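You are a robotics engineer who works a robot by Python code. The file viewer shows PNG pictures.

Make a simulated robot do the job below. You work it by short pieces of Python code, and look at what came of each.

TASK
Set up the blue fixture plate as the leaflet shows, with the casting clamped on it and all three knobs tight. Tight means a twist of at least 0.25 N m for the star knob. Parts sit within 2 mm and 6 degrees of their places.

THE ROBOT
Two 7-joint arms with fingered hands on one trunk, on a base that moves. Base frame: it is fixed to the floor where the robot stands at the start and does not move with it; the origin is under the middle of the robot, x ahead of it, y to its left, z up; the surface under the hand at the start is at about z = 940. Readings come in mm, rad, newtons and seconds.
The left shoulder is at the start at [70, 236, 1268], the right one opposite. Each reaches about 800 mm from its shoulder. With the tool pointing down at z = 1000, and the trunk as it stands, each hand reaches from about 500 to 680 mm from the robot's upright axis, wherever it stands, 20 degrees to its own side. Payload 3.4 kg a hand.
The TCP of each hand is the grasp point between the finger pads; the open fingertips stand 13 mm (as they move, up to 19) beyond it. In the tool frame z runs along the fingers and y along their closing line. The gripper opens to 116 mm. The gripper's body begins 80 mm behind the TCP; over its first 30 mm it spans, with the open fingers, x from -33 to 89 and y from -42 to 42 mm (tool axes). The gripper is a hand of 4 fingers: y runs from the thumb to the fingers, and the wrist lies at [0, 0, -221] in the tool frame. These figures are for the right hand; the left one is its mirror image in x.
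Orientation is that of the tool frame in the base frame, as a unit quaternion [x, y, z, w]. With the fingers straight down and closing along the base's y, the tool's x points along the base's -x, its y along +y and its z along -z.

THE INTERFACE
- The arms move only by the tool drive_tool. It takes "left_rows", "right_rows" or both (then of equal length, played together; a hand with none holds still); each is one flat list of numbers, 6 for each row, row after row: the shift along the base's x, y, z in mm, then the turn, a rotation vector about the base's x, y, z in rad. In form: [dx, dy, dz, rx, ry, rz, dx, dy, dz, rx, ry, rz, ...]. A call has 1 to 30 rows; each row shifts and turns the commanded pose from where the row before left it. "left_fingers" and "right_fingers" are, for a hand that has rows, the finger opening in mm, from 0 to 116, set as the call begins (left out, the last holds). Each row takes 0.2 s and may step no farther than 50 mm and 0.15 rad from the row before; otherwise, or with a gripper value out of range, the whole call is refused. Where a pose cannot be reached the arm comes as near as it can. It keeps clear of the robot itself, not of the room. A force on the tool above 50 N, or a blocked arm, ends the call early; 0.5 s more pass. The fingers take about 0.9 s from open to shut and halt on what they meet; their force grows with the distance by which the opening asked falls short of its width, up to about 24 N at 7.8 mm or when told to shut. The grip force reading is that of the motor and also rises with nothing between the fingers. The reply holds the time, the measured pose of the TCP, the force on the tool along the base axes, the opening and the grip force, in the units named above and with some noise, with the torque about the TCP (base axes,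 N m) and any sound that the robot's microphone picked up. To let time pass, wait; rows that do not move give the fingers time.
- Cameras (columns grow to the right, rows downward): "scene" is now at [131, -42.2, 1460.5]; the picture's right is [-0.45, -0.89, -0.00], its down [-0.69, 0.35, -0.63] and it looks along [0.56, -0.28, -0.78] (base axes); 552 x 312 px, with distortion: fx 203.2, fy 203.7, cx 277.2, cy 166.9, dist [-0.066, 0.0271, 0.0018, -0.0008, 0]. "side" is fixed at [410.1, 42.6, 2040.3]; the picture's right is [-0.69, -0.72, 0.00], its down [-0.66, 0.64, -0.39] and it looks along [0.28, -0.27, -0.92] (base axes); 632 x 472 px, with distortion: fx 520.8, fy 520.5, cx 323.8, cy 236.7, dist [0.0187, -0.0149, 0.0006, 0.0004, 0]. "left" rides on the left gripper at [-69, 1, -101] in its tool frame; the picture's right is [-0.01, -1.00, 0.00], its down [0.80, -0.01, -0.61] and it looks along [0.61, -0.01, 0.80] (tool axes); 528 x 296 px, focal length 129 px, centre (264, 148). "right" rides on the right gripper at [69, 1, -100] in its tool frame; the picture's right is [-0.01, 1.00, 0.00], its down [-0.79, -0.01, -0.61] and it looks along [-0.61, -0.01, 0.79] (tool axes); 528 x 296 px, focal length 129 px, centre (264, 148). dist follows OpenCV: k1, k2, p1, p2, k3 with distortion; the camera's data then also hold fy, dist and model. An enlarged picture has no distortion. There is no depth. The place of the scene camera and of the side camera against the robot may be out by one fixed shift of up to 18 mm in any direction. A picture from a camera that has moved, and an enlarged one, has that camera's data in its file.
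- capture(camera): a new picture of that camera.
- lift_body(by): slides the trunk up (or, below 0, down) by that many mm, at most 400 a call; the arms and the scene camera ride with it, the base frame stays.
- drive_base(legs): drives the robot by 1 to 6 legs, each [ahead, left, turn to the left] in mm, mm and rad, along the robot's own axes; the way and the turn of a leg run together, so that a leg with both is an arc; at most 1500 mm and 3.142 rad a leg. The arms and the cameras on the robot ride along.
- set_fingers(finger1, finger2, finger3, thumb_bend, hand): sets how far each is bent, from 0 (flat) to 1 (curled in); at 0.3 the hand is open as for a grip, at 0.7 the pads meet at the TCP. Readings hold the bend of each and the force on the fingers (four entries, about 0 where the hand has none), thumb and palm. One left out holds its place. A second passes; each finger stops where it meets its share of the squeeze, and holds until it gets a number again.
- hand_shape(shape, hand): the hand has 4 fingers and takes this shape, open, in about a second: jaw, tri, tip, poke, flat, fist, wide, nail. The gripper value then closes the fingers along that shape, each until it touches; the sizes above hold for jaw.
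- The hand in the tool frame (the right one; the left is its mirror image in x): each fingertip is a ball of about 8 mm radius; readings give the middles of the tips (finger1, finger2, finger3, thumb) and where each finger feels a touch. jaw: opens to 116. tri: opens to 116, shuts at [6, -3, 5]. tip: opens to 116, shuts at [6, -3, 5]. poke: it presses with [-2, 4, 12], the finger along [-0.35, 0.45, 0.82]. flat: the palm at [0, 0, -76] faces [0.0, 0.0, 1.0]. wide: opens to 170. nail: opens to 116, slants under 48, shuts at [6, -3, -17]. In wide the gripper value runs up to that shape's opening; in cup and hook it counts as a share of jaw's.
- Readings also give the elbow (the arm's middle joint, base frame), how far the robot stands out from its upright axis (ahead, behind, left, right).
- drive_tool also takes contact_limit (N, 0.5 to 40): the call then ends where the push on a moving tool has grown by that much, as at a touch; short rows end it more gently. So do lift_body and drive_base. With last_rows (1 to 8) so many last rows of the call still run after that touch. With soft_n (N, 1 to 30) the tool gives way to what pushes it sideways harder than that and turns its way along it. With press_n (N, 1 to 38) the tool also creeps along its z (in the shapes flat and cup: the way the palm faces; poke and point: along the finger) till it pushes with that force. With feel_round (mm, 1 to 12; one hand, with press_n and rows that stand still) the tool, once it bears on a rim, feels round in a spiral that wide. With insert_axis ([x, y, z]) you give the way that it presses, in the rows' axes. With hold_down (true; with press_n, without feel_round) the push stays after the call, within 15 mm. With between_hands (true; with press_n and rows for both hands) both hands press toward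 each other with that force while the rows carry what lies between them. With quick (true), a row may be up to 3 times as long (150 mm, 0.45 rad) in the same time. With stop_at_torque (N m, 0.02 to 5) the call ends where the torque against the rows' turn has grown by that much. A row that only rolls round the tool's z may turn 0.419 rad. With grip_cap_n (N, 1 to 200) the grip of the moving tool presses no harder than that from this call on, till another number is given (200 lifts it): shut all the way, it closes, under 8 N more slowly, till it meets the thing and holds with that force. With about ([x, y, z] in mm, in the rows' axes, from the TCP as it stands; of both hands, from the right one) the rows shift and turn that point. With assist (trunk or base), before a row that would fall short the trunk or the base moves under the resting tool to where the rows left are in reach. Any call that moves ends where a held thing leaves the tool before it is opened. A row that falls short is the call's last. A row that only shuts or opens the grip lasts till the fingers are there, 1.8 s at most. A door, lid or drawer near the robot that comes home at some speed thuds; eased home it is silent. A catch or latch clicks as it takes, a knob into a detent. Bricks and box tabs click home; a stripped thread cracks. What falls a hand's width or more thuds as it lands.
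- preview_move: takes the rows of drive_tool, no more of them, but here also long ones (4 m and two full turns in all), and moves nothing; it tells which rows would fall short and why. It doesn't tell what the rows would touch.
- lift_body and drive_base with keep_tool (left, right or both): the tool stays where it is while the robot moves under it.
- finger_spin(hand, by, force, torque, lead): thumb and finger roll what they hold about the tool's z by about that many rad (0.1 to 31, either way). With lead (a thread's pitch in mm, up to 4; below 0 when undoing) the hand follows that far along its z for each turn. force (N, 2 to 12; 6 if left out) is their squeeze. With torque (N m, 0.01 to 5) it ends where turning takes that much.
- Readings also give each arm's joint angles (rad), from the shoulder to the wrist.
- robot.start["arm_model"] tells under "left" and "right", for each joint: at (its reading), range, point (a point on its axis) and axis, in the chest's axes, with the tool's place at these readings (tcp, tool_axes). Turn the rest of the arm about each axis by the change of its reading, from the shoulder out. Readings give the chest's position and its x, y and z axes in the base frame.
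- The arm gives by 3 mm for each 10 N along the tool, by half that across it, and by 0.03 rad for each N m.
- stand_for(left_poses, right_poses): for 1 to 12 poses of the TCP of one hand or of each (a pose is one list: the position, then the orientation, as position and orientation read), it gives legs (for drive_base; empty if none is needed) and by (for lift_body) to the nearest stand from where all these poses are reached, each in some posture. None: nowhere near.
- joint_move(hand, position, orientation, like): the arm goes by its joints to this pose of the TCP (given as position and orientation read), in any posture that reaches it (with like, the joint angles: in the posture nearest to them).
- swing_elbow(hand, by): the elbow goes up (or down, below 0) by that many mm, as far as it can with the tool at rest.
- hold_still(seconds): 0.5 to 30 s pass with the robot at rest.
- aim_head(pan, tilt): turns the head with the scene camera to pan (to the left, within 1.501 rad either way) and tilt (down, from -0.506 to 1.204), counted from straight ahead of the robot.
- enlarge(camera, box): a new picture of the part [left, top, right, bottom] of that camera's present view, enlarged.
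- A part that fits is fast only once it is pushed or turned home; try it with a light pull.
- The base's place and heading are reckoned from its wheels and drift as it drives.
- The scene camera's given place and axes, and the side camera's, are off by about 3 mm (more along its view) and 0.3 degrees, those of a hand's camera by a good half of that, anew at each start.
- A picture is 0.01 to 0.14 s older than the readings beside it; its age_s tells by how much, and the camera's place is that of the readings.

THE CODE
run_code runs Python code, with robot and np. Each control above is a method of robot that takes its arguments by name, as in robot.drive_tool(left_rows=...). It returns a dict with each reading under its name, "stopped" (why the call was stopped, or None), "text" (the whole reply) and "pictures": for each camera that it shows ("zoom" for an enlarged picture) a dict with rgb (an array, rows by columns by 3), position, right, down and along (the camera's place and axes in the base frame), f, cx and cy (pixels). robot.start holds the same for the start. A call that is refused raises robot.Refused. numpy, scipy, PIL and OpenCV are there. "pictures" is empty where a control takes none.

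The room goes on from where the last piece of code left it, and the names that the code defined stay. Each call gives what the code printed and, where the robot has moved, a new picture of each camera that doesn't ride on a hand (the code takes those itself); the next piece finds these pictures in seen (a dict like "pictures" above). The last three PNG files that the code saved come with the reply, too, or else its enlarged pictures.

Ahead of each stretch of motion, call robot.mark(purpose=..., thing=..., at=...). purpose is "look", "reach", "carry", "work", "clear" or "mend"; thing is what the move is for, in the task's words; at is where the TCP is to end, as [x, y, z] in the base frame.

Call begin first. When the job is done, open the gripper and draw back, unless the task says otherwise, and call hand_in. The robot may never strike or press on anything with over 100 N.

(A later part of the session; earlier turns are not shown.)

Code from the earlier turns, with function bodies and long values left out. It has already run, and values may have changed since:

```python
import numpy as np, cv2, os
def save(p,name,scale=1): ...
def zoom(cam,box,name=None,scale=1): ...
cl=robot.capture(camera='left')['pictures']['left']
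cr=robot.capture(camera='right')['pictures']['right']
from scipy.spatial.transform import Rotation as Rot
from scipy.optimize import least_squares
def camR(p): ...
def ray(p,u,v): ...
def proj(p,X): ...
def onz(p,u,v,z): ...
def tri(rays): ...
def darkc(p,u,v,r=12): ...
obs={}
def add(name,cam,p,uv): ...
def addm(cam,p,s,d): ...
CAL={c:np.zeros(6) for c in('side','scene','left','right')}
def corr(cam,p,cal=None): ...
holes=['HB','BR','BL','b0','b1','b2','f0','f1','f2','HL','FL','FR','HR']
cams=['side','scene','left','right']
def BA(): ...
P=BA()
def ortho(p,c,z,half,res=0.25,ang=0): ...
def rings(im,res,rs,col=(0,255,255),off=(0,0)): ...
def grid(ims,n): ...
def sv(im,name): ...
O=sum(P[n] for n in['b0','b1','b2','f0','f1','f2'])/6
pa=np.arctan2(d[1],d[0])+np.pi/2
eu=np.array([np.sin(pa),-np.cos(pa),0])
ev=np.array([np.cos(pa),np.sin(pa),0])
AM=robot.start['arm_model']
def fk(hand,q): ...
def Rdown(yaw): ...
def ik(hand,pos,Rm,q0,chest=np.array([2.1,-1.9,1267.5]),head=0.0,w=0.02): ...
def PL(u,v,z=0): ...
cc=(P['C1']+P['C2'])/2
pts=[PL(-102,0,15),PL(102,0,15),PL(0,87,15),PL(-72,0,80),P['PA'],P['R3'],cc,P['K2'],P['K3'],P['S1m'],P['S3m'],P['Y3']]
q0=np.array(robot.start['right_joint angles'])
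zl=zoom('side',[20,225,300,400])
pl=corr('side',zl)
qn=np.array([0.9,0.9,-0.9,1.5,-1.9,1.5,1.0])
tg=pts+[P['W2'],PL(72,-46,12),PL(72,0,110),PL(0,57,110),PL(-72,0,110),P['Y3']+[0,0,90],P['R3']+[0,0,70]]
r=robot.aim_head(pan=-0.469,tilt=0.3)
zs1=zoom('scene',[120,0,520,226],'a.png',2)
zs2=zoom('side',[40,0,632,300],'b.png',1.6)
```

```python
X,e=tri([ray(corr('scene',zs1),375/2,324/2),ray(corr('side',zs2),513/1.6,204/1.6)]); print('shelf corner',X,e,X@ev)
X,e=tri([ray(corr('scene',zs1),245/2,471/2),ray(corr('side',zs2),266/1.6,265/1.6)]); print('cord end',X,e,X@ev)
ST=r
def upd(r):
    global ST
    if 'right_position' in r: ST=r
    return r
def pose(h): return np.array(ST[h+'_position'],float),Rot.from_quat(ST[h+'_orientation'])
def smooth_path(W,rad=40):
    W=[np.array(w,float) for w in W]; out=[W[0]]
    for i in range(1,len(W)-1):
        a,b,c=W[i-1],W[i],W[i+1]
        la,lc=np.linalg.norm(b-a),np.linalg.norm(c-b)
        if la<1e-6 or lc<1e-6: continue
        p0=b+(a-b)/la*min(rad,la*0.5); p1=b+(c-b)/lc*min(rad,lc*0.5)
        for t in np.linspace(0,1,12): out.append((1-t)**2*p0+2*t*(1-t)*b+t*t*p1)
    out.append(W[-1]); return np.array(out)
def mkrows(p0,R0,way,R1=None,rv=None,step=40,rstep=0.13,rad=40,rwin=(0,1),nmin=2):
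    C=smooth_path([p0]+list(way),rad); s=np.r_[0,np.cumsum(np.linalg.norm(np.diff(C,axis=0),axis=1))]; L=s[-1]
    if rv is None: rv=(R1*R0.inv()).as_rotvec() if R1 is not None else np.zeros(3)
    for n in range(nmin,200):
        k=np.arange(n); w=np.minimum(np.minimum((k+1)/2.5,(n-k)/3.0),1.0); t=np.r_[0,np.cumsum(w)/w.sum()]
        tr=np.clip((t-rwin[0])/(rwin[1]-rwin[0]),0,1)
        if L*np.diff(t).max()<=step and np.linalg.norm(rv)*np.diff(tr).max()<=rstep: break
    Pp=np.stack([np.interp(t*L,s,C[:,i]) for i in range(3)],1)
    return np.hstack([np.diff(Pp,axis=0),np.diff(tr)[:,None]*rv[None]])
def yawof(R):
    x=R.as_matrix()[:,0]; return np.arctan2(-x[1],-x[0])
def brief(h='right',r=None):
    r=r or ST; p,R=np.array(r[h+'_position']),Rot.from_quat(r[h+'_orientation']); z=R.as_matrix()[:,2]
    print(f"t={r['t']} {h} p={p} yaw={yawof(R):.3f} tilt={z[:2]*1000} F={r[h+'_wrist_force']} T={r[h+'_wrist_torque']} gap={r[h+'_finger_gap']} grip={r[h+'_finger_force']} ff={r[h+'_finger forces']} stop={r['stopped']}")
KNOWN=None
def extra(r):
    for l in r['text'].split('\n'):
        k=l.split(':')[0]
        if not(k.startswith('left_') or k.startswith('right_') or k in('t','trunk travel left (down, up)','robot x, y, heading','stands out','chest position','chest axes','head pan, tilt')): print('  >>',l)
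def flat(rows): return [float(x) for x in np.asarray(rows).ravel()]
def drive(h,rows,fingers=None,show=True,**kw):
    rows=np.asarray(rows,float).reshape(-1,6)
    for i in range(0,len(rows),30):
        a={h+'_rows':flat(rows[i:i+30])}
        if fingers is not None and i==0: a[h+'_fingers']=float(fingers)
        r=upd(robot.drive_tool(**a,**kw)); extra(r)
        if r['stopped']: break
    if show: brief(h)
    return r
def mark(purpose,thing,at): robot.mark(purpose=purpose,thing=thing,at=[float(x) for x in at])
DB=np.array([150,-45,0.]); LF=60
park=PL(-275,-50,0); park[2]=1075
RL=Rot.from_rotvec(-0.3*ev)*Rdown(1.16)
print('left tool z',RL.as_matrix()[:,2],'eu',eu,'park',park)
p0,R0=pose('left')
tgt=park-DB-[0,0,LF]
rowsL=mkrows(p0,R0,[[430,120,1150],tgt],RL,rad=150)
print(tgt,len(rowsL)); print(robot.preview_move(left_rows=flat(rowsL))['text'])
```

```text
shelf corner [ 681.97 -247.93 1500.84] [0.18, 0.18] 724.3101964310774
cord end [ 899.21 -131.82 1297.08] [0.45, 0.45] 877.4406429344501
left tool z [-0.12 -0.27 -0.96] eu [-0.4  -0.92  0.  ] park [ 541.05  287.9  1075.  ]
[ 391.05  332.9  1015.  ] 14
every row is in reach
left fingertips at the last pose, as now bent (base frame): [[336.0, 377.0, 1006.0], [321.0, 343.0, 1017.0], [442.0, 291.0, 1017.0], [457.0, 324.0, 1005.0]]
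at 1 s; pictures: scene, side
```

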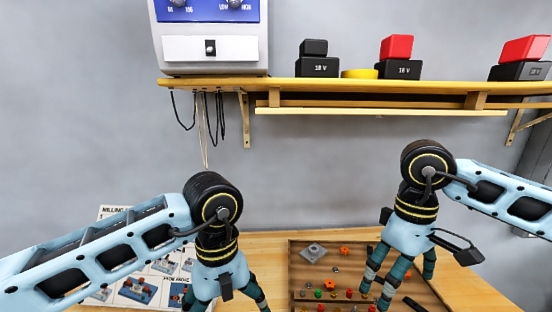

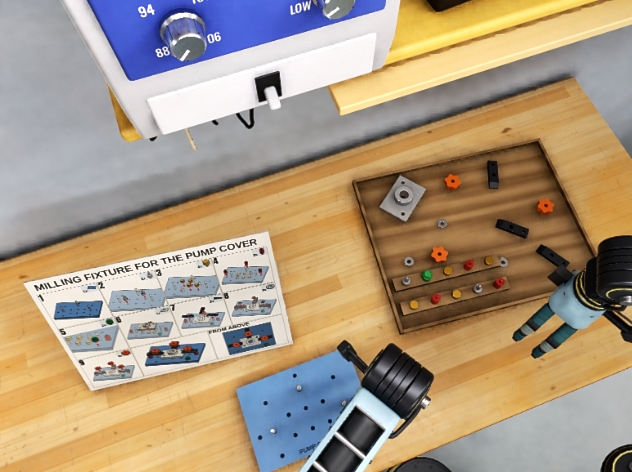

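```python
mark('reach','locating pins in the tray',[500,-350,1100])
upd(robot.lift_body(by=LF))
p0,R0=pose('left'); p1,R1=pose('right'); print(p0,p1)
rowsL=mkrows(p0,R0,[[430,120,1200],park-DB],RL,rad=150)
rowsR=mkrows(p1,R1,[np.array([500,-350,1100.])-DB],Rdown(1.05),nmin=len(rowsL))
print(len(rowsL),len(rowsR))
pv=robot.preview_move(left_rows=flat(rowsL),right_rows=flat(rowsR)); print(pv['text'])
if 'every row is in reach' in pv['text']:
    r=upd(robot.drive_tool(left_rows=flat(rowsL),right_rows=flat(rowsR))); brief('left');brief('right');extra(r)
```

```text
[ 403.9  -76.4 1242.2] [ 299.4 -369.9 1279.8]
14 14
every row is in reach
left fingertips at the last pose, as now bent (base frame): [[337.0, 375.0, 1064.0], [322.0, 342.0, 1075.0], [443.0, 289.0, 1075.0], [458.0, 323.0, 1064.0]]
right fingertips at the last pose, as now bent (base frame): [[281.0, -287.0, 1097.0], [299.0, -254.0, 1097.0], [414.0, -320.0, 1097.0], [395.0, -353.0, 1097.0]]
t=6.6 left p=[ 390.3  334.2 1076.9] yaw=1.160 tilt=[-114.08 -266.45] F=[0.0, 0.2, 0.4] T=[0.01, 0.02, 0.0] gap=115.8 grip=0.1 ff=[0.1, 0.0, 0.0, 0.0, 0.0, 0.1] stop=None
t=6.6 right p=[ 347.9 -303.7 1100.6] yaw=1.047 tilt=[ 1.27 -6.2 ] F=[-0.1, 0.4, -0.3] T=[-0.03, -0.01, 0.03] gap=116.0 grip=0.0 ff=[0.1, 0.1, 0.0, 0.1, 0.0, 0.1] stop=None
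  >> left joints allow a turn about the tool's z of: [2.967, -2.967]
  >> right joints allow a turn about the tool's z of: [1.745, -4.189]
at 7 s; pictures: scene, side
```

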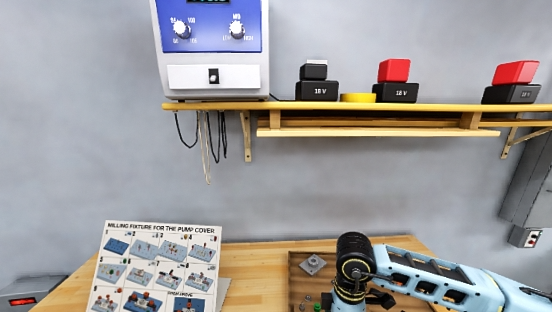

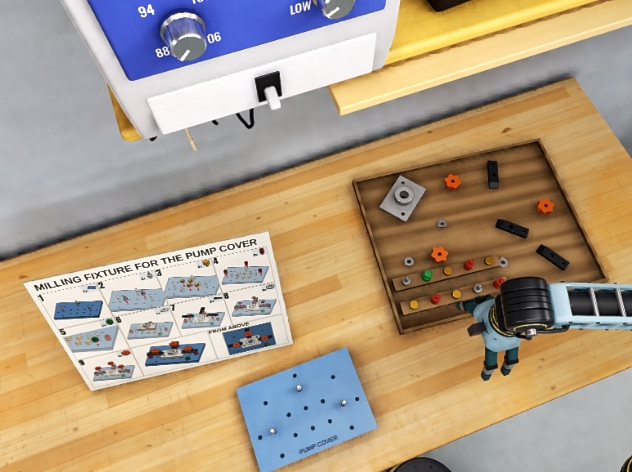

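```python
SIZE={'side':(632,472),'scene':(552,312),'left':(528,296),'right':(528,296)}
def basecam(cam): return robot.capture(camera=cam)['pictures'][cam]
def projd(p,X):
    c=(np.asarray(X,float)-np.array(p['position']))@camR(p); x,y=c[...,0]/c[...,2],c[...,1]/c[...,2]
    if p.get('dist') is not None:
        k1,k2,p1,p2,k3=p['dist']; r2=x*x+y*y; f=1+k1*r2+k2*r2*r2+k3*r2**3
        x,y=x*f+2*p1*x*y+p2*(r2+2*x*x),y*f+p1*(r2+2*y*y)+2*p2*x*y
    return np.stack([p['f']*x+p['cx'],p.get('fy',p['f'])*y+p['cy']],-1)
def look(cam,Xs,margin=15,name=None,scale=1.8,maxzoom=6,pb=None):
    pb=pb or basecam(cam); pc=corr(cam,pb); Xs=np.atleast_2d(np.array(Xs,float))
    uv=projd(pc,Xs); dist=np.linalg.norm(Xs.mean(0)-pc['position']); m=margin*pc['f']/dist
    lo,hi=uv.min(0)-m,uv.max(0)+m; W,H=SIZE[cam]
    w=max(hi[0]-lo[0],(hi[1]-lo[1])*W/H,W/maxzoom); w=min(w,W); h=w*H/W; c=(lo+hi)/2
    x0=np.clip(c[0]-w/2,0,W-w); y0=np.clip(c[1]-h/2,0,H-h)
    return zoom(cam,[int(round(x0)),int(round(y0)),int(round(x0+w)),int(round(y0+h))],name,scale)
def circfit(pc,X,r,chan=None,sign=1,span=2.0,res=0.1,iters=3,arc=None,fixr=False):
    # edge of a horizontal circle; sign=+1: brighter outside
    half=r+span+4; im=ortho(pc,X,X[2],half,res).astype(np.float32)
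    g=im@np.array(chan if chan is not None else [.33,.33,.33],np.float32); g=cv2.GaussianBlur(g,(0,0),1.5)
    n=g.shape[0]; c=np.zeros(2); rr=r
    an=np.radians(np.arange(0,360,6.0)) if arc is None else np.radians(np.arange(arc[0],arc[1],4.0))
    D=np.stack([np.cos(an),np.sin(an)],1)   # base x,y
    for it in range(iters):
        sp=span if it==0 else min(span,0.8); rs=np.arange(rr-sp,rr+sp,res/2)
        Q=c[None,None]+D[:,None,:]*rs[None,:,None]
        mx=(-Q[...,1]/res+n/2-0.5).astype(np.float32); my=(-Q[...,0]/res+n/2-0.5).astype(np.float32)
        pr=cv2.remap(g,mx,my,cv2.INTER_LINEAR); gr=np.gradient(pr,axis=1); gr=np.abs(gr) if sign==0 else sign*gr
        k=gr.argmax(1); st=gr.max(1); E=c+D*rs[k][:,None]; w=np.clip(st/np.percentile(st,60),0,1)
        f=lambda x:(np.linalg.norm(E-x[:2],axis=1)-(r if fixr else x[2]))*w
        s=least_squares(f,[c[0],c[1],rr],loss='cauchy',f_scale=0.15); c=s.x[:2]; rr=r if fixr else s.x[2]
    return np.array([X[0]+c[0],X[1]+c[1],X[2]]),rr,float(np.median(np.abs(s.fun))),float(np.median(st))
def inview(pc,X,m=8):
    u,v=proj(pc,X); H,W=pc['rgb'].shape[:2]; return m<u<W-m and m<v<H-m and (X-pc['position'])@pc['along']>0
HP=dict(HB=(0,87),BR=(72,57),BL=(-72,57),b0=(-36,20),b1=(0,20),b2=(36,20),f0=(-36,-20),f1=(0,-20),f2=(36,-20),HL=(-102,0),HR=(102,0),FL=(-72,-46),FR=(72,-46))
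def holes_in(cam,p,names=None,span=2.5,verbose=True):
    pc=corr(cam,p); out={}
    for n in names or HP:
        X=PL(*HP[n])
        if not inview(pc,X): continue
        Y,rr,e,st=circfit(pc,X,4.1,chan=[0,0.3,0.7],span=span)
        ok=abs(rr-4.1)<0.5 and e<0.12 and st>1.0
        if verbose: print(cam,n,(Y-X)[:2],round(rr,2),round(e,3),round(st,1),ok)
        if ok: out[n]=(Y,proj(pc,Y))
    return out
HX=[PL(*v) for v in HP.values()]
pA=look('side',HX,name='a.png',scale=1.6); oA=holes_in('side',pA)
pB=look('left',HX,name='b.png'); oB=holes_in('left',pB,span=3.5)
pC=look('right',HX,name='c.png'); oC=holes_in('right',pC,span=3.5)
```

```text
side HB [-0.07  0.07] 4.23 0.036 12.6 True
side BR [-0.04  0.07] 4.22 0.036 12.4 True
side BL [-0.04 -0.  ] 4.23 0.011 13.1 True
side b0 [-0.  0.] 4.22 0.004 12.7 True
side b1 [0.01 0.  ] 4.23 0.033 12.6 True
side b2 [0.02 0.02] 4.24 0.014 12.8 True
side f0 [ 0.06 -0.06] 4.24 0.015 13.4 True
side f1 [ 0.06 -0.02] 4.24 0.034 13.2 True
side f2 [ 0.07 -0.03] 4.24 0.024 13.1 True
side HL [ 0.04 -0.07] 4.22 0.012 13.1 True
side HR [0.04 0.04] 4.24 0.016 12.6 True
side FL [ 0.08 -0.09] 4.24 0.026 13.6 True
side FR [ 0.1  -0.02] 4.24 0.024 13.3 True
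left HB [-0.79 -0.18] 4.11 0.264 0.1 False
left BR [0.13 0.93] 4.52 0.13 0.1 False
left BL [0.37 1.39] 2.74 0.145 0.1 False
left b0 [-0.37 -3.48] 3.76 0.195 0.1 False
left b1 [-1.22  0.35] 4.59 0.149 0.1 False
left b2 [ 1.29 -0.17] 6.42 0.116 0.1 False
left f0 [1.81 1.51] 4.42 0.205 0.1 False
left f1 [-3.09  0.35] 5.76 0.068 0.3 False
left f2 [-2.69  4.81] 3.95 0.077 3.9 True
left HL [-0.55  0.53] 5.84 0.251 0.1 False
left HR [-1.53  2.16] 6.49 0.107 0.3 False
left FL [-1.28  2.29] 4.96 0.136 0.1 False
left FR [-2.34  4.84] 3.83 0.06 3.2 True
right HB [-1.46  2.99] 4.04 0.085 5.2 True
right BR [-1.52  2.86] 4.04 0.081 6.1 True
right BL [-1.5   3.32] 4.04 0.113 5.1 True
right b0 [-1.68  3.01] 4.03 0.098 5.6 True
right b1 [-1.69  2.92] 3.99 0.09 5.8 True
right b2 [-1.68  2.75] 4.06 0.08 6.2 True
right f0 [-1.73  2.92] 4.02 0.075 5.7 True
right f1 [-1.72  2.75] 4.02 0.089 6.0 True
right f2 [-1.77  2.63] 3.99 0.084 6.5 True
right HL [-2.26  2.04] 4.49 0.077 3.0 True
right HR [-1.63  2.6 ] 4.07 0.092 6.8 True
right FL [-1.89  2.87] 3.97 0.147 5.1 False
right FR [-1.82  2.52] 4.03 0.067 6.7 True
at 7 s; pictures: a.png, b.png, c.png
```

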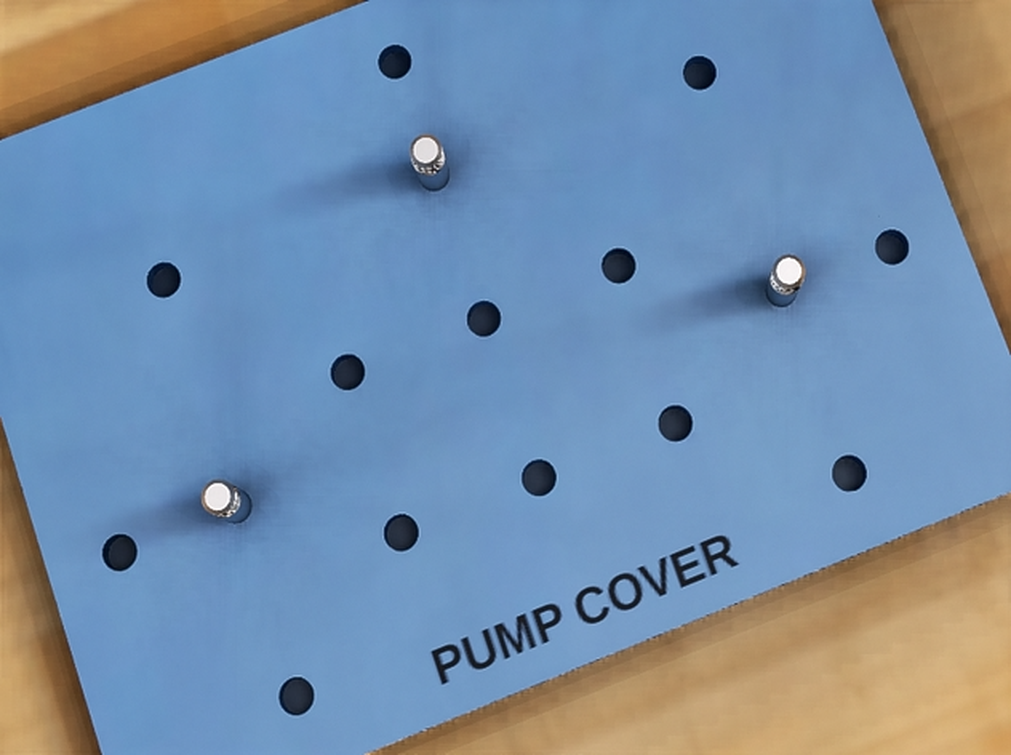

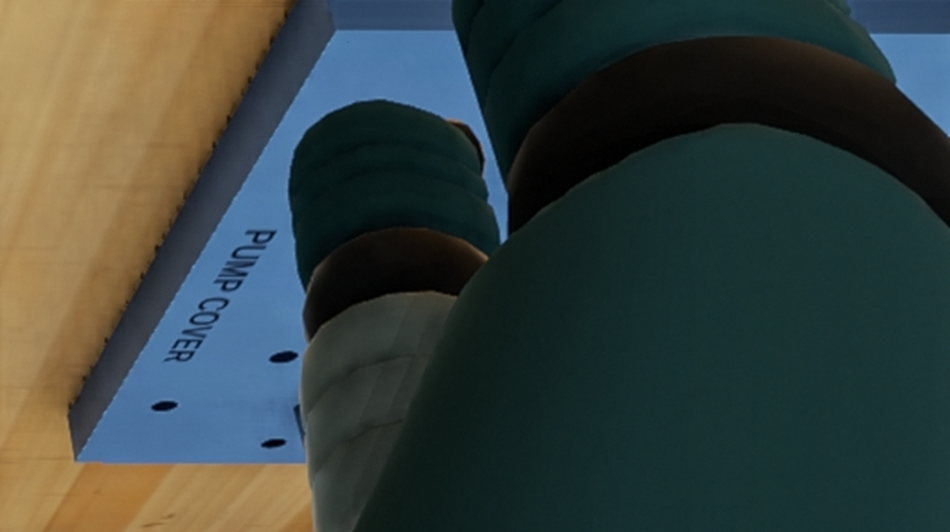

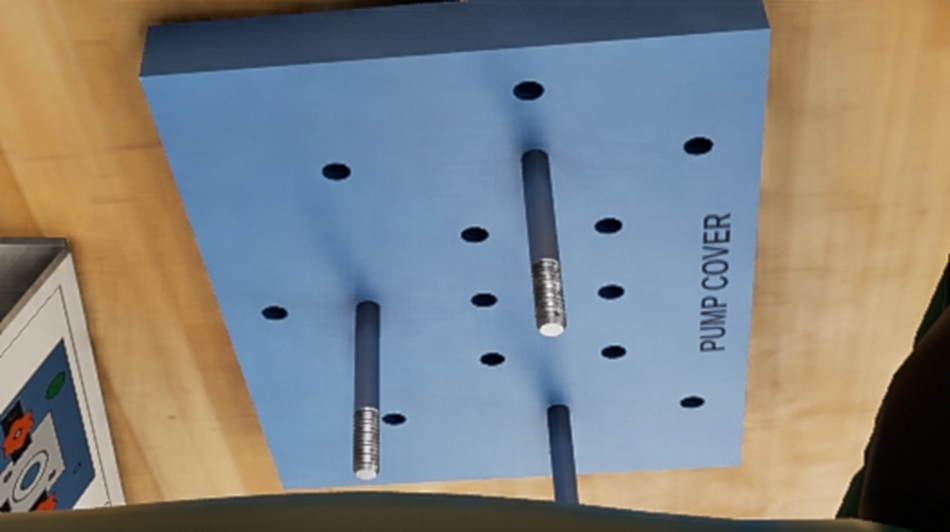

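```python
pD=look('right',[P[n] for n in('PA','Y3','Y1','Y4','K1','W1')],name='a.png')
pD2=look('right',[P[n] for n in('Y2','R3','Y4','R1','W2')],name='b.png')
mark('reach','locating pins in the tray',[500,-350,1100])
r=upd(robot.drive_base(legs=[[150,-45,0]])); print(r['text'])
r=upd(robot.aim_head(pan=-0.35,tilt=1.1))
r=upd(robot.hand_shape(shape='tip',hand='right')); print(r['text'])
```

```text
t: 8.9
left_position: [540.0, 288.6, 1077.5]
left_orientation: [-0.541, 0.828, -0.081, -0.124]
left_wrist_force: [0.6, -0.1, -0.5]
left_wrist_torque: [0.02, -0.01, 0.0]
left_finger_gap: 115.8
left_finger_force: 0.0
left_shape: jaw
left_bend: [0.3, 0.3, 0.3, 0.3]
left_finger forces: [0.1, 0.0, 0.1, 0.1, 0.1, 0.0]
left_fingertips: [[-18.9, 65.1, 5.1], [18.7, 65.8, 5.1], [18.7, -66.1, 5.4], [-18.8, -66.3, 5.3]]
left_joint angles: [1.377, 1.443, -1.487, 1.915, -1.333, 1.461, 0.03]
left_elbow: [282.9, 460.7, 1321.4]
right_position: [496.3, -349.2, 1102.6]
right_orientation: [-0.5, 0.866, -0.003, 0.0]
right_wrist_force: [-0.3, 0.9, -0.8]
right_wrist_torque: [0.02, 0.02, 0.02]
right_finger_gap: 116.0
right_finger_force: 0.0
right_shape: jaw
right_bend: [0.3, 0.3, 0.3, 0.3]
right_finger forces: [0.0, 0.0, 0.1, 0.1, 0.1, 0.1]
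right_fingertips: [[18.3, 66.0, 5.2], [-18.4, 65.8, 4.6], [-18.9, -65.6, 4.9], [18.2, -66.4, 5.3]]
right_joint angles: [0.419, 1.396, -0.391, 2.325, -1.67, 1.705, 1.34]
right_elbow: [263.5, -546.9, 1286.5]
trunk travel left (down, up): [-836.0, 104.0]
robot x, y, heading: [150.6, -45.5, -0.008]
stands out: [468.0, 263.0, 566.0, 574.0]
chest position: [150.7, -43.3, 1328.8]
chest axes: [[1.0, -0.0012, -0.001], [0.0012, 1.0, -0.0003], [0.001, 0.0003, 1.0]]
head pan, tilt: [-0.469, 0.298]
t: 11.3
left_position: [540.9, 288.6, 1075.0]
left_orientation: [-0.542, 0.827, -0.082, -0.123]
left_wrist_force: [-0.5, 0.1, -0.9]
left_wrist_torque: [-0.01, -0.02, -0.04]
left_finger_gap: 115.8
left_finger_force: 0.1
left_shape: jaw
left_bend: [0.3, 0.3, 0.3, 0.3]
left_finger forces: [0.0, 0.0, 0.0, 0.0, 0.0, 0.0]
left_fingertips: [[-18.9, 65.1, 5.1], [18.7, 65.8, 5.1], [18.7, -66.1, 5.4], [-18.8, -66.3, 5.3]]
left_joint angles: [1.375, 1.443, -1.487, 1.913, -1.333, 1.461, 0.03]
left_elbow: [282.9, 460.7, 1321.4]
right_position: [496.8, -349.2, 1103.6]
right_orientation: [-0.5, 0.866, -0.003, -0.001]
right_wrist_force: [0.4, 0.4, -0.2]
right_wrist_torque: [0.0, -0.01, 0.0]
right_finger_gap: 116.0
right_finger_force: 0.1
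right_shape: tip
right_bend: [0.3, 0.3, 0.3, 0.3]
right_finger forces: [0.0, 0.0, 0.1, 0.0, 0.1, 0.0]
right_fingertips: [[18.3, 66.0, 5.2], [-18.4, 65.8, 4.6], [-18.9, -65.6, 4.9], [18.2, -66.4, 5.3]]
right_joint angles: [0.421, 1.396, -0.391, 2.325, -1.67, 1.707, 1.34]
right_elbow: [263.5, -546.9, 1286.5]
trunk travel left (down, up): [-836.0, 104.0]
robot x, y, heading: [150.6, -45.5, -0.008]
stands out: [469.0, 263.0, 566.0, 574.0]
chest position: [152.0, -43.6, 1329.3]
chest axes: [[1.0, -0.0012, -0.0018], [0.0012, 1.0, -0.0001], [0.0018, 0.0001, 1.0]]
head pan, tilt: [-0.349, 1.1]
at 11 s; pictures: scene, side, a.png, b.png
```

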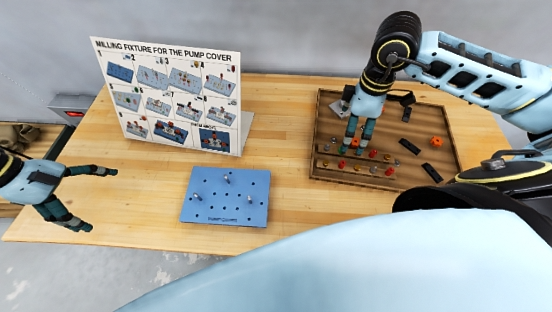

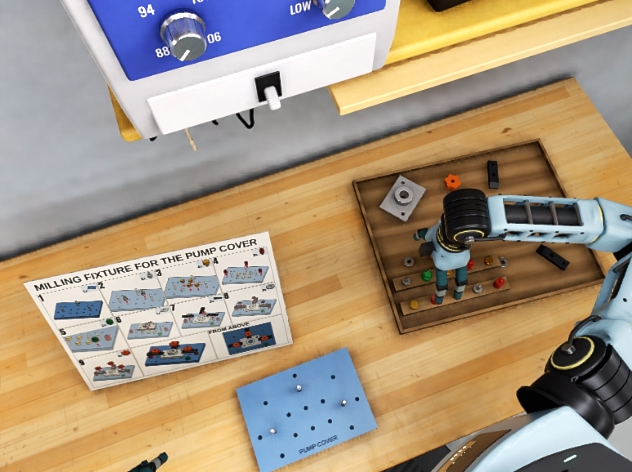

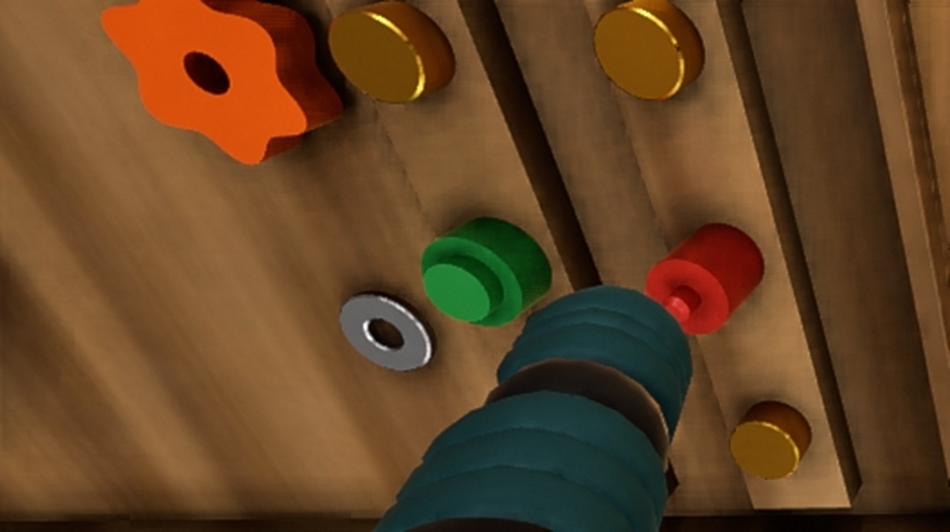

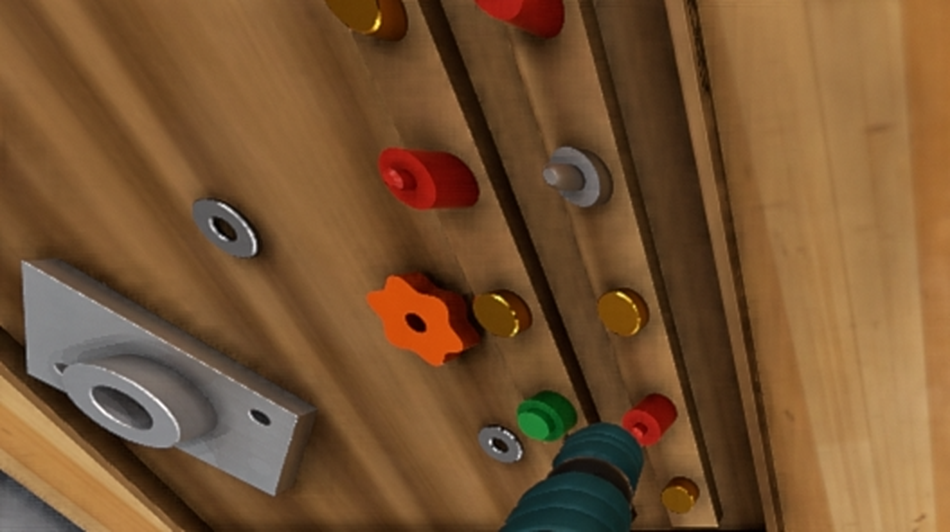

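```python
pE=look('side',HX); print(pE['position'],pE['along']); oE=holes_in('side',pE,verbose=False); print({n:(v[0]-PL(*HP[n]))[:2] for n,v in oE.items()})
pF=look('left',HX,name='a.png'); oF=holes_in('left',pF,span=3.5)
pG=look('scene',HX); oG=holes_in('scene',pG,span=3.5)
pH=look('right',HX,name='b.png'); oH=holes_in('right',pH,span=3.5)
pI=look('right',[P[n] for n in('PA','Y3','Y1','Y4','K1','W1')],name='c.png')
```

```text
[ 410.1   42.6 2040.3] [ 0.28 -0.27 -0.92]
{'HB': array([-0.08,  0.08]), 'BR': array([-0.04,  0.07]), 'BL': array([-0.05, -0.01]), 'b0': array([0.01, 0.  ]), 'b1': array([ 0.02, -0.01]), 'b2': array([0.01, 0.01]), 'f0': array([ 0.06, -0.03]), 'f1': array([ 0.06, -0.04]), 'f2': array([ 0.05, -0.03]), 'HL': array([ 0.03, -0.07]), 'HR': array([0.05, 0.04]), 'FL': array([ 0.09, -0.08]), 'FR': array([ 0.09, -0.01])}
left HB [ 1.14 -0.28] 3.57 0.239 0.1 False
left BR [-0.72 -2.23] 4.95 0.179 0.1 False
left BL [ 0.85 -0.93] 5.26 0.096 0.1 False
left b0 [1.08 0.02] 2.96 0.06 0.1 False
left b1 [ 1.53 -0.46] 3.96 0.078 0.1 False
left b2 [-0.93  2.6 ] 3.07 0.09 0.2 False
left f0 [ 1.83 -0.3 ] 3.52 0.164 0.1 False
left f1 [2.39 1.34] 2.89 0.155 0.1 False
left f2 [-1.15  1.65] 5.23 0.11 0.1 False
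left HL [-1.98  3.11] 5.96 0.183 0.4 False
left HR [-2.2   0.21] 4.37 0.04 0.8 False
left FL [ 0.7 -0.9] 3.18 0.127 0.1 False
left FR [-1.07 -2.68] 4.96 0.11 0.1 False
scene HB [-0.5   1.83] 4.21 0.03 8.5 True
scene BR [-0.51  1.99] 4.22 0.045 8.9 True
scene BL [-0.42  1.73] 4.21 0.042 8.9 True
scene b0 [-0.45  1.81] 4.19 0.04 10.2 True
scene b1 [-0.45  1.89] 4.24 0.017 9.5 True
scene b2 [-0.49  1.96] 4.21 0.039 9.7 True
scene f0 [-0.45  1.85] 4.22 0.032 10.4 True
scene f1 [-0.43  1.92] 4.2 0.022 10.2 True
scene f2 [-0.46  1.97] 4.21 0.014 10.2 True
scene HL [-0.4   1.71] 4.23 0.042 10.0 True
scene HR [-0.49  2.09] 4.21 0.044 9.6 True
scene FL [-0.37  1.78] 4.24 0.032 11.0 True
scene FR [-0.43  2.05] 4.26 0.011 10.9 True
right HB [-0.65  4.76] 4.03 0.061 5.8 True
right BR [-1.    4.28] 4.03 0.087 6.2 True
right BL [-0.51  4.92] 4.02 0.103 5.1 True
right b0 [ 0.98 -0.09] 3.9 0.125 0.1 False
right b1 [1.16 1.94] 5.05 0.202 0.1 False
right b2 [ 1.7  -2.19] 4.36 0.274 0.1 False
right f0 [-0.76  0.55] 3.42 0.14 0.1 False
right f1 [-0.25 -1.28] 4.5 0.099 0.1 False
right f2 [-0.41 -2.84] 4.98 0.12 0.1 False
right HL [0.68 0.35] 5.31 0.15 0.1 False
right HR [ 2.88 -2.06] 4.8 0.111 0.1 False
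right FL [-2.77  1.02] 5.19 0.19 0.1 False
right FR [-0.25 -0.52] 3.98 0.128 0.1 False
at 11 s; pictures: a.png, b.png, c.png
```

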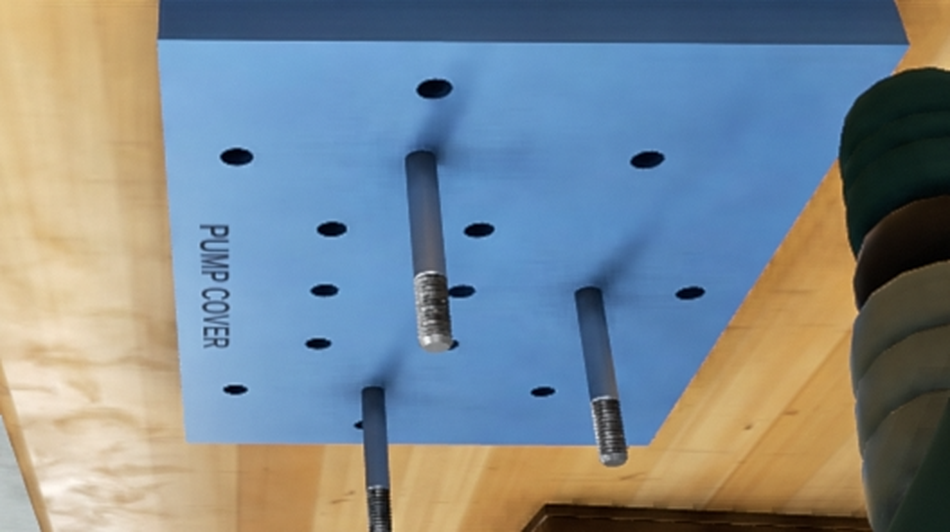

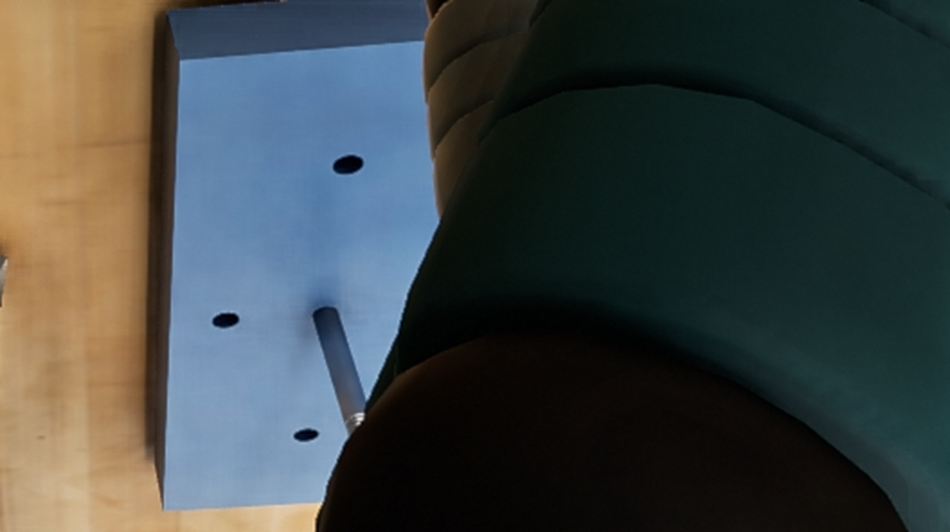

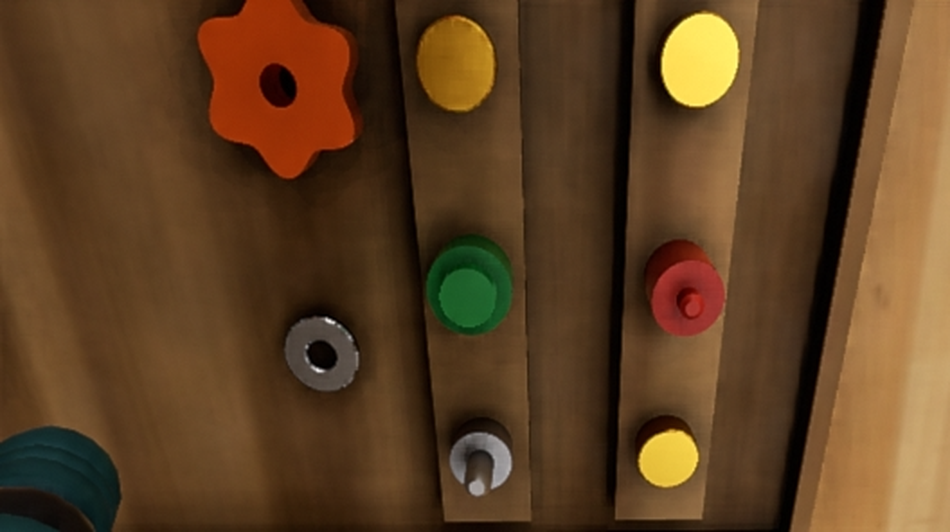

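```python
D=[]  # (cam, epoch, posekey, pic, name, uv, sigma)
for n,l in obs.items():
    for c,p,uv in l:
        if n in('SB','C1','S1m','S1h'): continue
        D.append((c,0,c+'0',p,n,uv,0.25 if n in holes else 0.6))
def addD(cam,ep,key,p,s,d,dark=False,sig=0.6):
    for n,(u,v) in d.items():
        uv=darkc(p,u/s,v/s,14)[0] if dark else np.array([u/s,v/s])
        D.append((cam,ep,key,p,n,uv,0.25 if dark else sig))
for n,(Y,uv) in oA.items(): D.append(('side',0,'side0',pA,n,uv,0.25))
for n,(Y,uv) in oG.items(): D.append(('scene',1,'scene1',pG,n,uv,0.25))
addD('right',0,'rightA',pC,1.8,dict(HR=(528,90),BR=(336,171),FR=(698,145),b2=(475,234),f2=(608,225),b1=(484,299),f1=(611,291),b0=(492,359),f0=(613,351),HB=(274,313),FL=(692,402)),True)
addD('right',0,'rightA',pC,1.8,dict(SR=(552,329),SB=(366,473)))
addD('left',0,'leftA',pB,1.8,dict(f2=(283,356),FR=(164,406),HR=(273,443)),True)
addD('left',1,'leftB',pF,1.8,dict(HL=(434,88),FL=(236,157),BL=(647,159),f0=(332,229),b0=(479,230),f1=(324,290),f2=(318,343),HB=(690,292),FR=(235,390),BR=(542,392)),True)
addD('left',1,'leftB',pF,1.8,dict(SL=(436,344),SB=(613,460)))
addD('right',1,'rightB',pH,1.8,dict(BR=(347,164),HB=(226,320),BL=(306,435)),True)
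addD('right',0,'rightA',pD,1.8,dict(K1=(206,73),Y1=(378,54),Y4=(640,52),G=(456,291),W1=(383,333),Y3=(764,450)))
addD('right',0,'rightA',pD2,1.8,dict(W3=(225,229),C2=(260,416),K1=(416,322)))
addD('right',1,'rightB',pI,1.8,dict(K1=(278,85.5),Y1=(456,63),Y4=(700,60),G=(467.5,297),W1=(321.5,355),Y3=(667.5,458),PA=(477,487),R2=(692,305)))
pJ=look('scene',[P[n] for n in('PA','Y3','Y2','R3','K1','W1','W2')],name='a.png',scale=2)
pK=look('scene',[P[n] for n in('K3','S3h','S2m','S1h')],name='b.png',scale=2)
pK2=look('right',[P[n] for n in('C1','C2','W3')],name='c.png',scale=2)
```

```text
at 11 s; pictures: a.png, b.png, c.png
```

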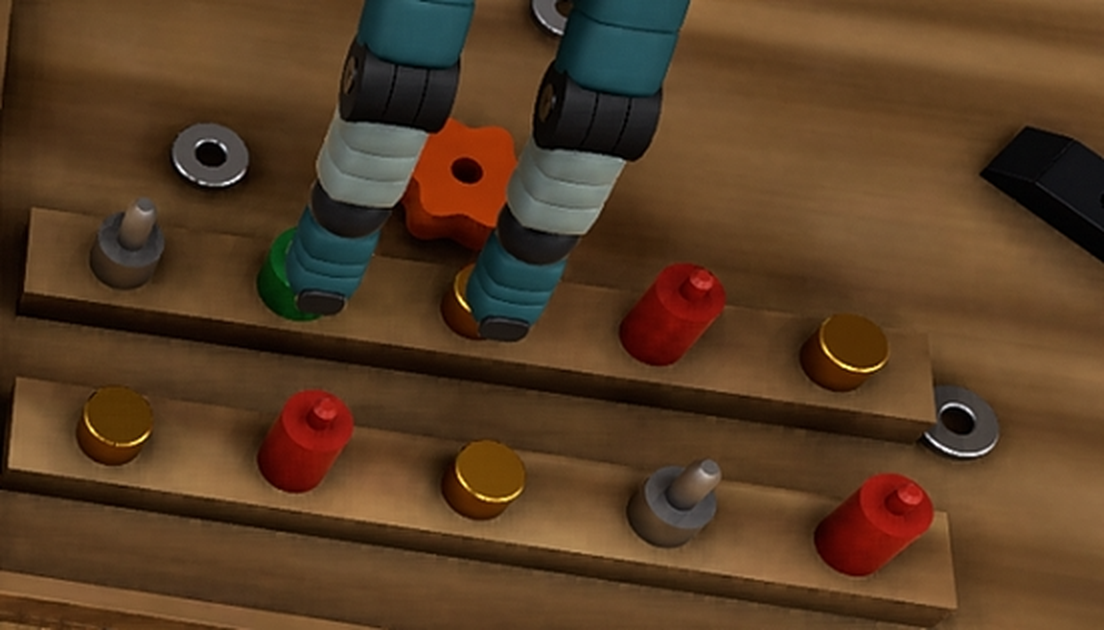

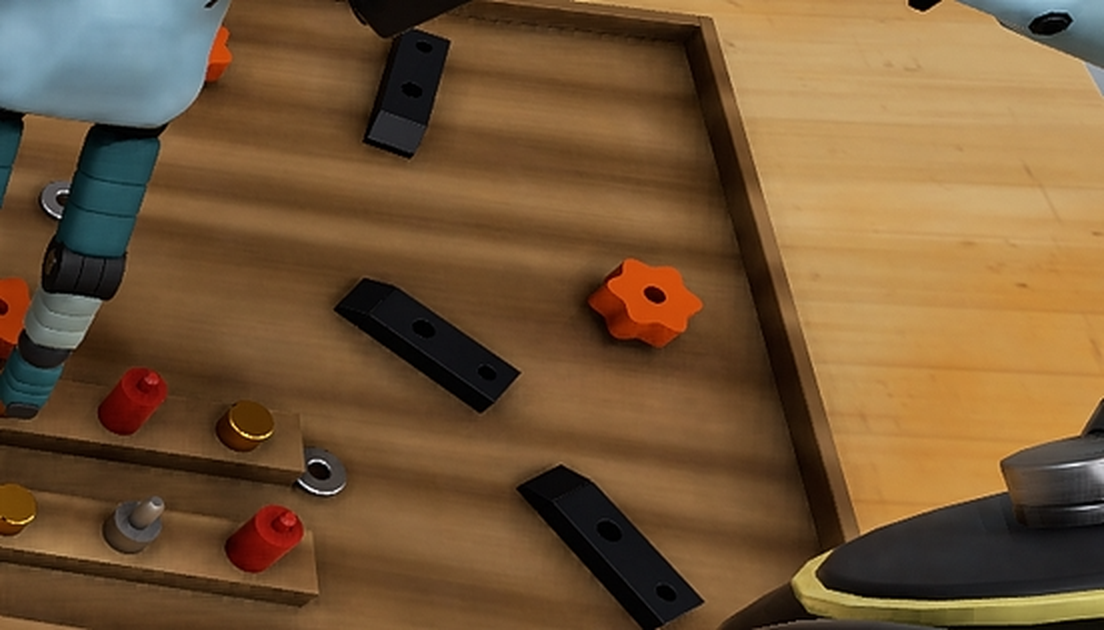

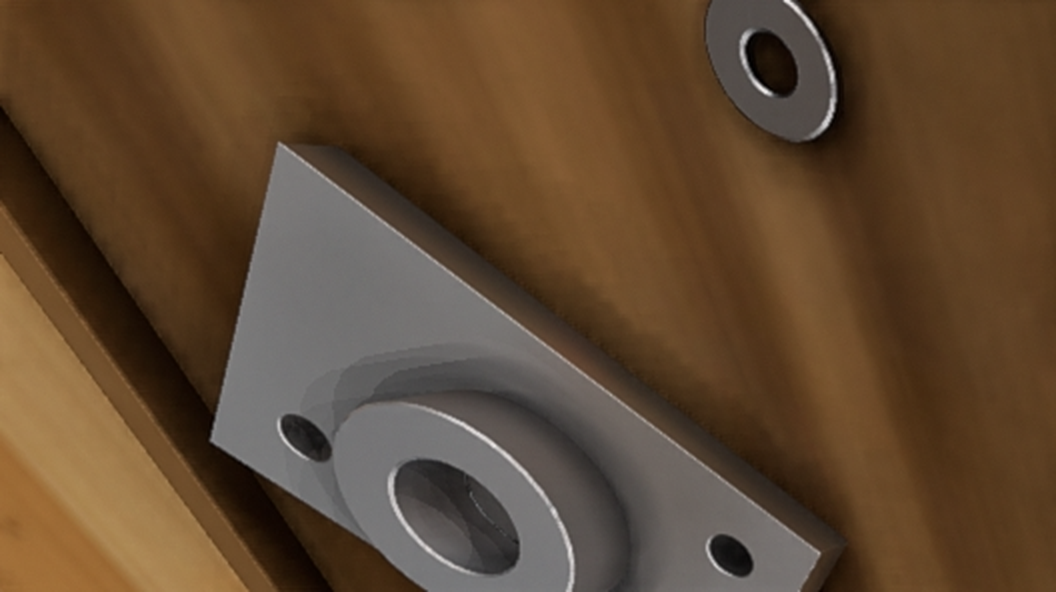

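```python
addD('scene',1,'scene1',pJ,2,dict(PA=(145,206),W1=(210.5,153),K1=(466.5,170.5),Y2=(853,342),Y3=(118,414),Y4=(490.5,469.5),PB=(710,467),W2=(957.5,418.5),R2=(326,403),R1=(704,276),R3=(910,490)))
addD('scene',1,'scene1',pK,2,dict(K3=(655,294),S2m=(424,328),S2h=(487,372),S3m=(609.5,530.5),S3h=(666.5,592),S1m=(412,89),S1h=(423.5,46.5)))
addD('right',1,'rightB',pK2,2,dict(W3=(770,62),C1=(305,438),C2=(730,555)))
for n in('C1','S1m','S1h'):
    c,p,uv=obs[n][0]; D.append((c,0,c+'0',p,n,uv,0.6))
D.append(('side',0,'side0',pA,'SB',np.array([426,150])/1.6,0.6));D.append(('side',0,'side0',pA,'SL',np.array([217,496])/1.6,0.6));D.append(('side',0,'side0',pA,'SR',np.array([788.5,270])/1.6,0.6))
P['SB']=PL(0,57,51.5)
def applyT(q,T):
    R=Rot.from_rotvec([0,0,T[2]]).as_matrix(); q=dict(q); q['position']=R@q['position']+[T[0],T[1],0]
    for k in('right','down','along'): q[k]=R@q[k]
    return q
def jit(q,j):
    q=dict(q); R=Rot.from_rotvec(j[3:]*1e-3).as_matrix(); q['position']=q['position']+j[:3]
    for k in('right','down','along'): q[k]=R@q[k]
    return q
def BA2(D,verbose=True):
    names=sorted(set(d[4] for d in D if d[4] not in HP)); keys=sorted(set(d[2] for d in D if d[0]!='side'))
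    groups={}
    for d in D: groups.setdefault(id(d[3]),[]).append(d)
    sc=np.array([1,1,1,1e-3,1e-3,1e-3]); nk=len(keys)
    def unpack(x):
        cal={c:x[6*i:6*i+6]*sc for i,c in enumerate(cams)}; T=x[24:27]*[1,1,1e-3]; pl=x[27:31]
        J=dict(zip(keys,x[31:31+6*nk].reshape(-1,6))); X=dict(zip(names,x[31+6*nk:].reshape(-1,3)))
        e_u=np.array([np.sin(pl[3]*1e-3),-np.cos(pl[3]*1e-3),0]);e_v=np.array([np.cos(pl[3]*1e-3),np.sin(pl[3]*1e-3),0])
        for n,(u,v) in HP.items(): X[n]=pl[:3]+u*e_u+v*e_v
        return cal,T,pl,J,X
    def res(x):
        cal,T,pl,J,X=unpack(x); r=[]
        for g in groups.values():
            c,ep,key,p=g[0][:4]; q=corr(c,p,cal)
            if c!='side':
                q=jit(q,J[key])
                if ep==0: q=applyT(q,T)
            r.append(((proj(q,np.array([X[d[4]] for d in g]))-np.array([d[5] for d in g]))/np.array([d[6] for d in g])[:,None]).ravel())
        for i,c in enumerate(cams):
            v=x[6*i:6*i+6]; r.append(np.r_[v[:3]/(1.5 if i>1 else 10),v[3:]/(3 if i>1 else 4)])
        for k in keys: r.append(np.r_[J[k][:3]/0.35,J[k][3:]/1.0])
        r.append(x[24:27]/[3,3,5])
        for grp in(('Y1','Y2','Y3','Y4'),('K1','K2','K3'),('W1','W2','W3'),('S1m','S1h','S2m','S2h','S3m','S3h'),('C1','C2'),('SL','SR','SB'),('PA','PB'),('R1','R2','R3')):
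            zs=np.array([X[n][2] for n in grp]); r.append((zs-zs.mean())/0.1)
        return np.concatenate(r)
    x0=np.r_[np.concatenate([CAL[c]/sc for c in cams]),np.zeros(3),O,pa*1e3,np.zeros(6*nk),np.concatenate([P[n] for n in names])]
    s=least_squares(res,x0,loss='soft_l1',f_scale=2,max_nfev=40)
    cal,T,pl,J,X=unpack(s.x)
    if verbose:
        for c in cams: print(c,cal[c]/sc)
        print('T',T[:2],T[2]*1e3,'plate',pl,'rms',np.sqrt(np.mean(s.fun**2)))
        for k in keys: print(k,J[k])
    return cal,T,pl,J,X
def setcal(res):
    global O,pa,eu,ev
    cal,T,pl,J,X=res
    CAL.update(cal); P.update(X); O=pl[:3].copy(); pa=pl[3]*1e-3
    eu=np.array([np.sin(pa),-np.cos(pa),0]);ev=np.array([np.cos(pa),np.sin(pa),0])
R_=BA2(D); setcal(R_)
for n in sorted(P):
    if n not in HP: print(n,P[n])
```

```text
side [-3.49  4.08  9.66 -0.67  2.78 -1.05]
scene [-5.53  7.81  8.81 -3.84 -1.05 -0.33]
left [ 0.74  1.4   3.3  -0.56 -1.22 -3.41]
right [-0.41 -0.73 -0.56  2.66  0.94 -2.92]
T [-0.64  1.35] -0.2460746234098255 plate [ 474.02   17.17  960.05 -407.77] rms 0.6054028314998939
left0 [-0.02  0.19  0.04  1.15 -0.02 -0.16]
leftA [-0.07  0.03 -0.09  0.35  0.1  -0.14]
leftB [ 0.24 -0.25  0.03 -0.68 -0.61  0.71]
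right0 [-0.12 -0.06  0.33 -0.77 -0.08  0.32]
rightA [ 0.14 -0.14  0.16 -0.19 -0.3  -1.04]
rightB [-0.14  0.23 -0.6   0.21  1.17  1.01]
scene0 [ 0.07  0.01 -0.21  0.55 -0.06  0.26]
scene1 [-0.07 -0.    0.23 -0.46  0.2  -0.1 ]
C1 [ 705.14 -506.7   957.95]
C2 [ 648.95 -446.58  957.93]
G [ 508.53 -369.3   978.67]
K1 [ 523.47 -428.64  964.95]
K2 [ 623.52 -590.99  964.92]
K3 [ 432.28 -697.01  964.9 ]
PA [ 532.47 -327.56  987.29]
PB [ 413.62 -425.67  987.3 ]
R1 [ 460.93 -452.44  989.45]
R2 [ 460.93 -342.17  989.42]
R3 [ 389.75 -467.    989.45]
S1h [ 588.78 -701.98  955.2 ]
S1m [ 568.64 -680.04  955.21]
S2h [ 427.35 -613.65  955.21]
S2m [ 455.02 -602.36  955.21]
S3h [ 318.68 -615.17  955.2 ]
S3m [ 348.5  -612.24  955.19]
SB [ 526.37   -5.48 1010.97]
SL [ 502.79   83.31 1011.  ]
SR [ 445.67  -48.91 1011.06]
W1 [ 561.19 -372.4   949.53]
W2 [ 413.59 -523.42  949.53]
W3 [ 571.64 -497.65  949.51]
Y1 [ 484.87 -411.01  970.01]
Y2 [ 437.59 -494.23  970.05]
Y3 [ 484.81 -300.36  970.01]
Y4 [ 437.15 -383.73  970.02]
at 11 s; pictures: none, as the robot has not moved
```

```python
def goto(h,way,R1=None,fingers=None,rv=None,step=40,rad=40,rwin=(0,1),nmin=2,settle=0,show=True,**kw):
    p0,R0=pose(h); way=np.atleast_2d(np.array(way,float))
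    rows=mkrows(p0,R0,way,R1,rv=rv,step=step,rad=rad,rwin=rwin,nmin=nmin)
    if settle: rows=np.vstack([rows,np.zeros((settle,6))])
    return drive(h,rows,fingers,show=show,**kw)
def tips(h='right'):
    p,R=pose(h); return p+R.apply(np.array(ST[h+'_fingertips']))
ta=np.arctan2(*(P['PA']-P['Y2'])[[1,0]]); print('rack dir',ta)
Rp=Rdown(ta)
tg=np.r_[P['PA'][:2],1035]-Rp.apply([6,-3,5])
mark('reach','locating pin',np.r_[tg[:2],973])
goto('right',[tg],Rp,fingers=32,nmin=5)
print(ST['right_fingertips'],ST['right_bend'])
c=basecam('right'); save(c,'a.png',2)
pp=pose('right')[0]
look('scene',[pp+[0,0,60],pp-[0,0,60]],margin=60,name='b.png',scale=2)
look('left',[pp+[0,0,60],pp-[0,0,60]],margin=30,name='c.png',scale=2);
```

```text
rack dir 1.053263632155074
  >> right joints allow a turn about the tool's z of: [1.745, -4.363]
t=12.9 right p=[ 533.9 -320.1 1037.6] yaw=1.052 tilt=[-1.73 -1.  ] F=[0.0, -0.7, -0.7] T=[-0.01, 0.0, -0.01] gap=33.9 grip=0.5 ff=[0.0, 0.0, 0.1, 0.0, 0.0, 0.0] stop=None
[[19.5, 26.2, 5.4], [-18.7, 25.3, 4.5], [-18.5, -25.6, 5.1], [19.1, -25.0, 5.4]] [0.58, 0.58, 0.58, 0.59]
at 13 s; pictures: scene, side, a.png, b.png, c.png
```

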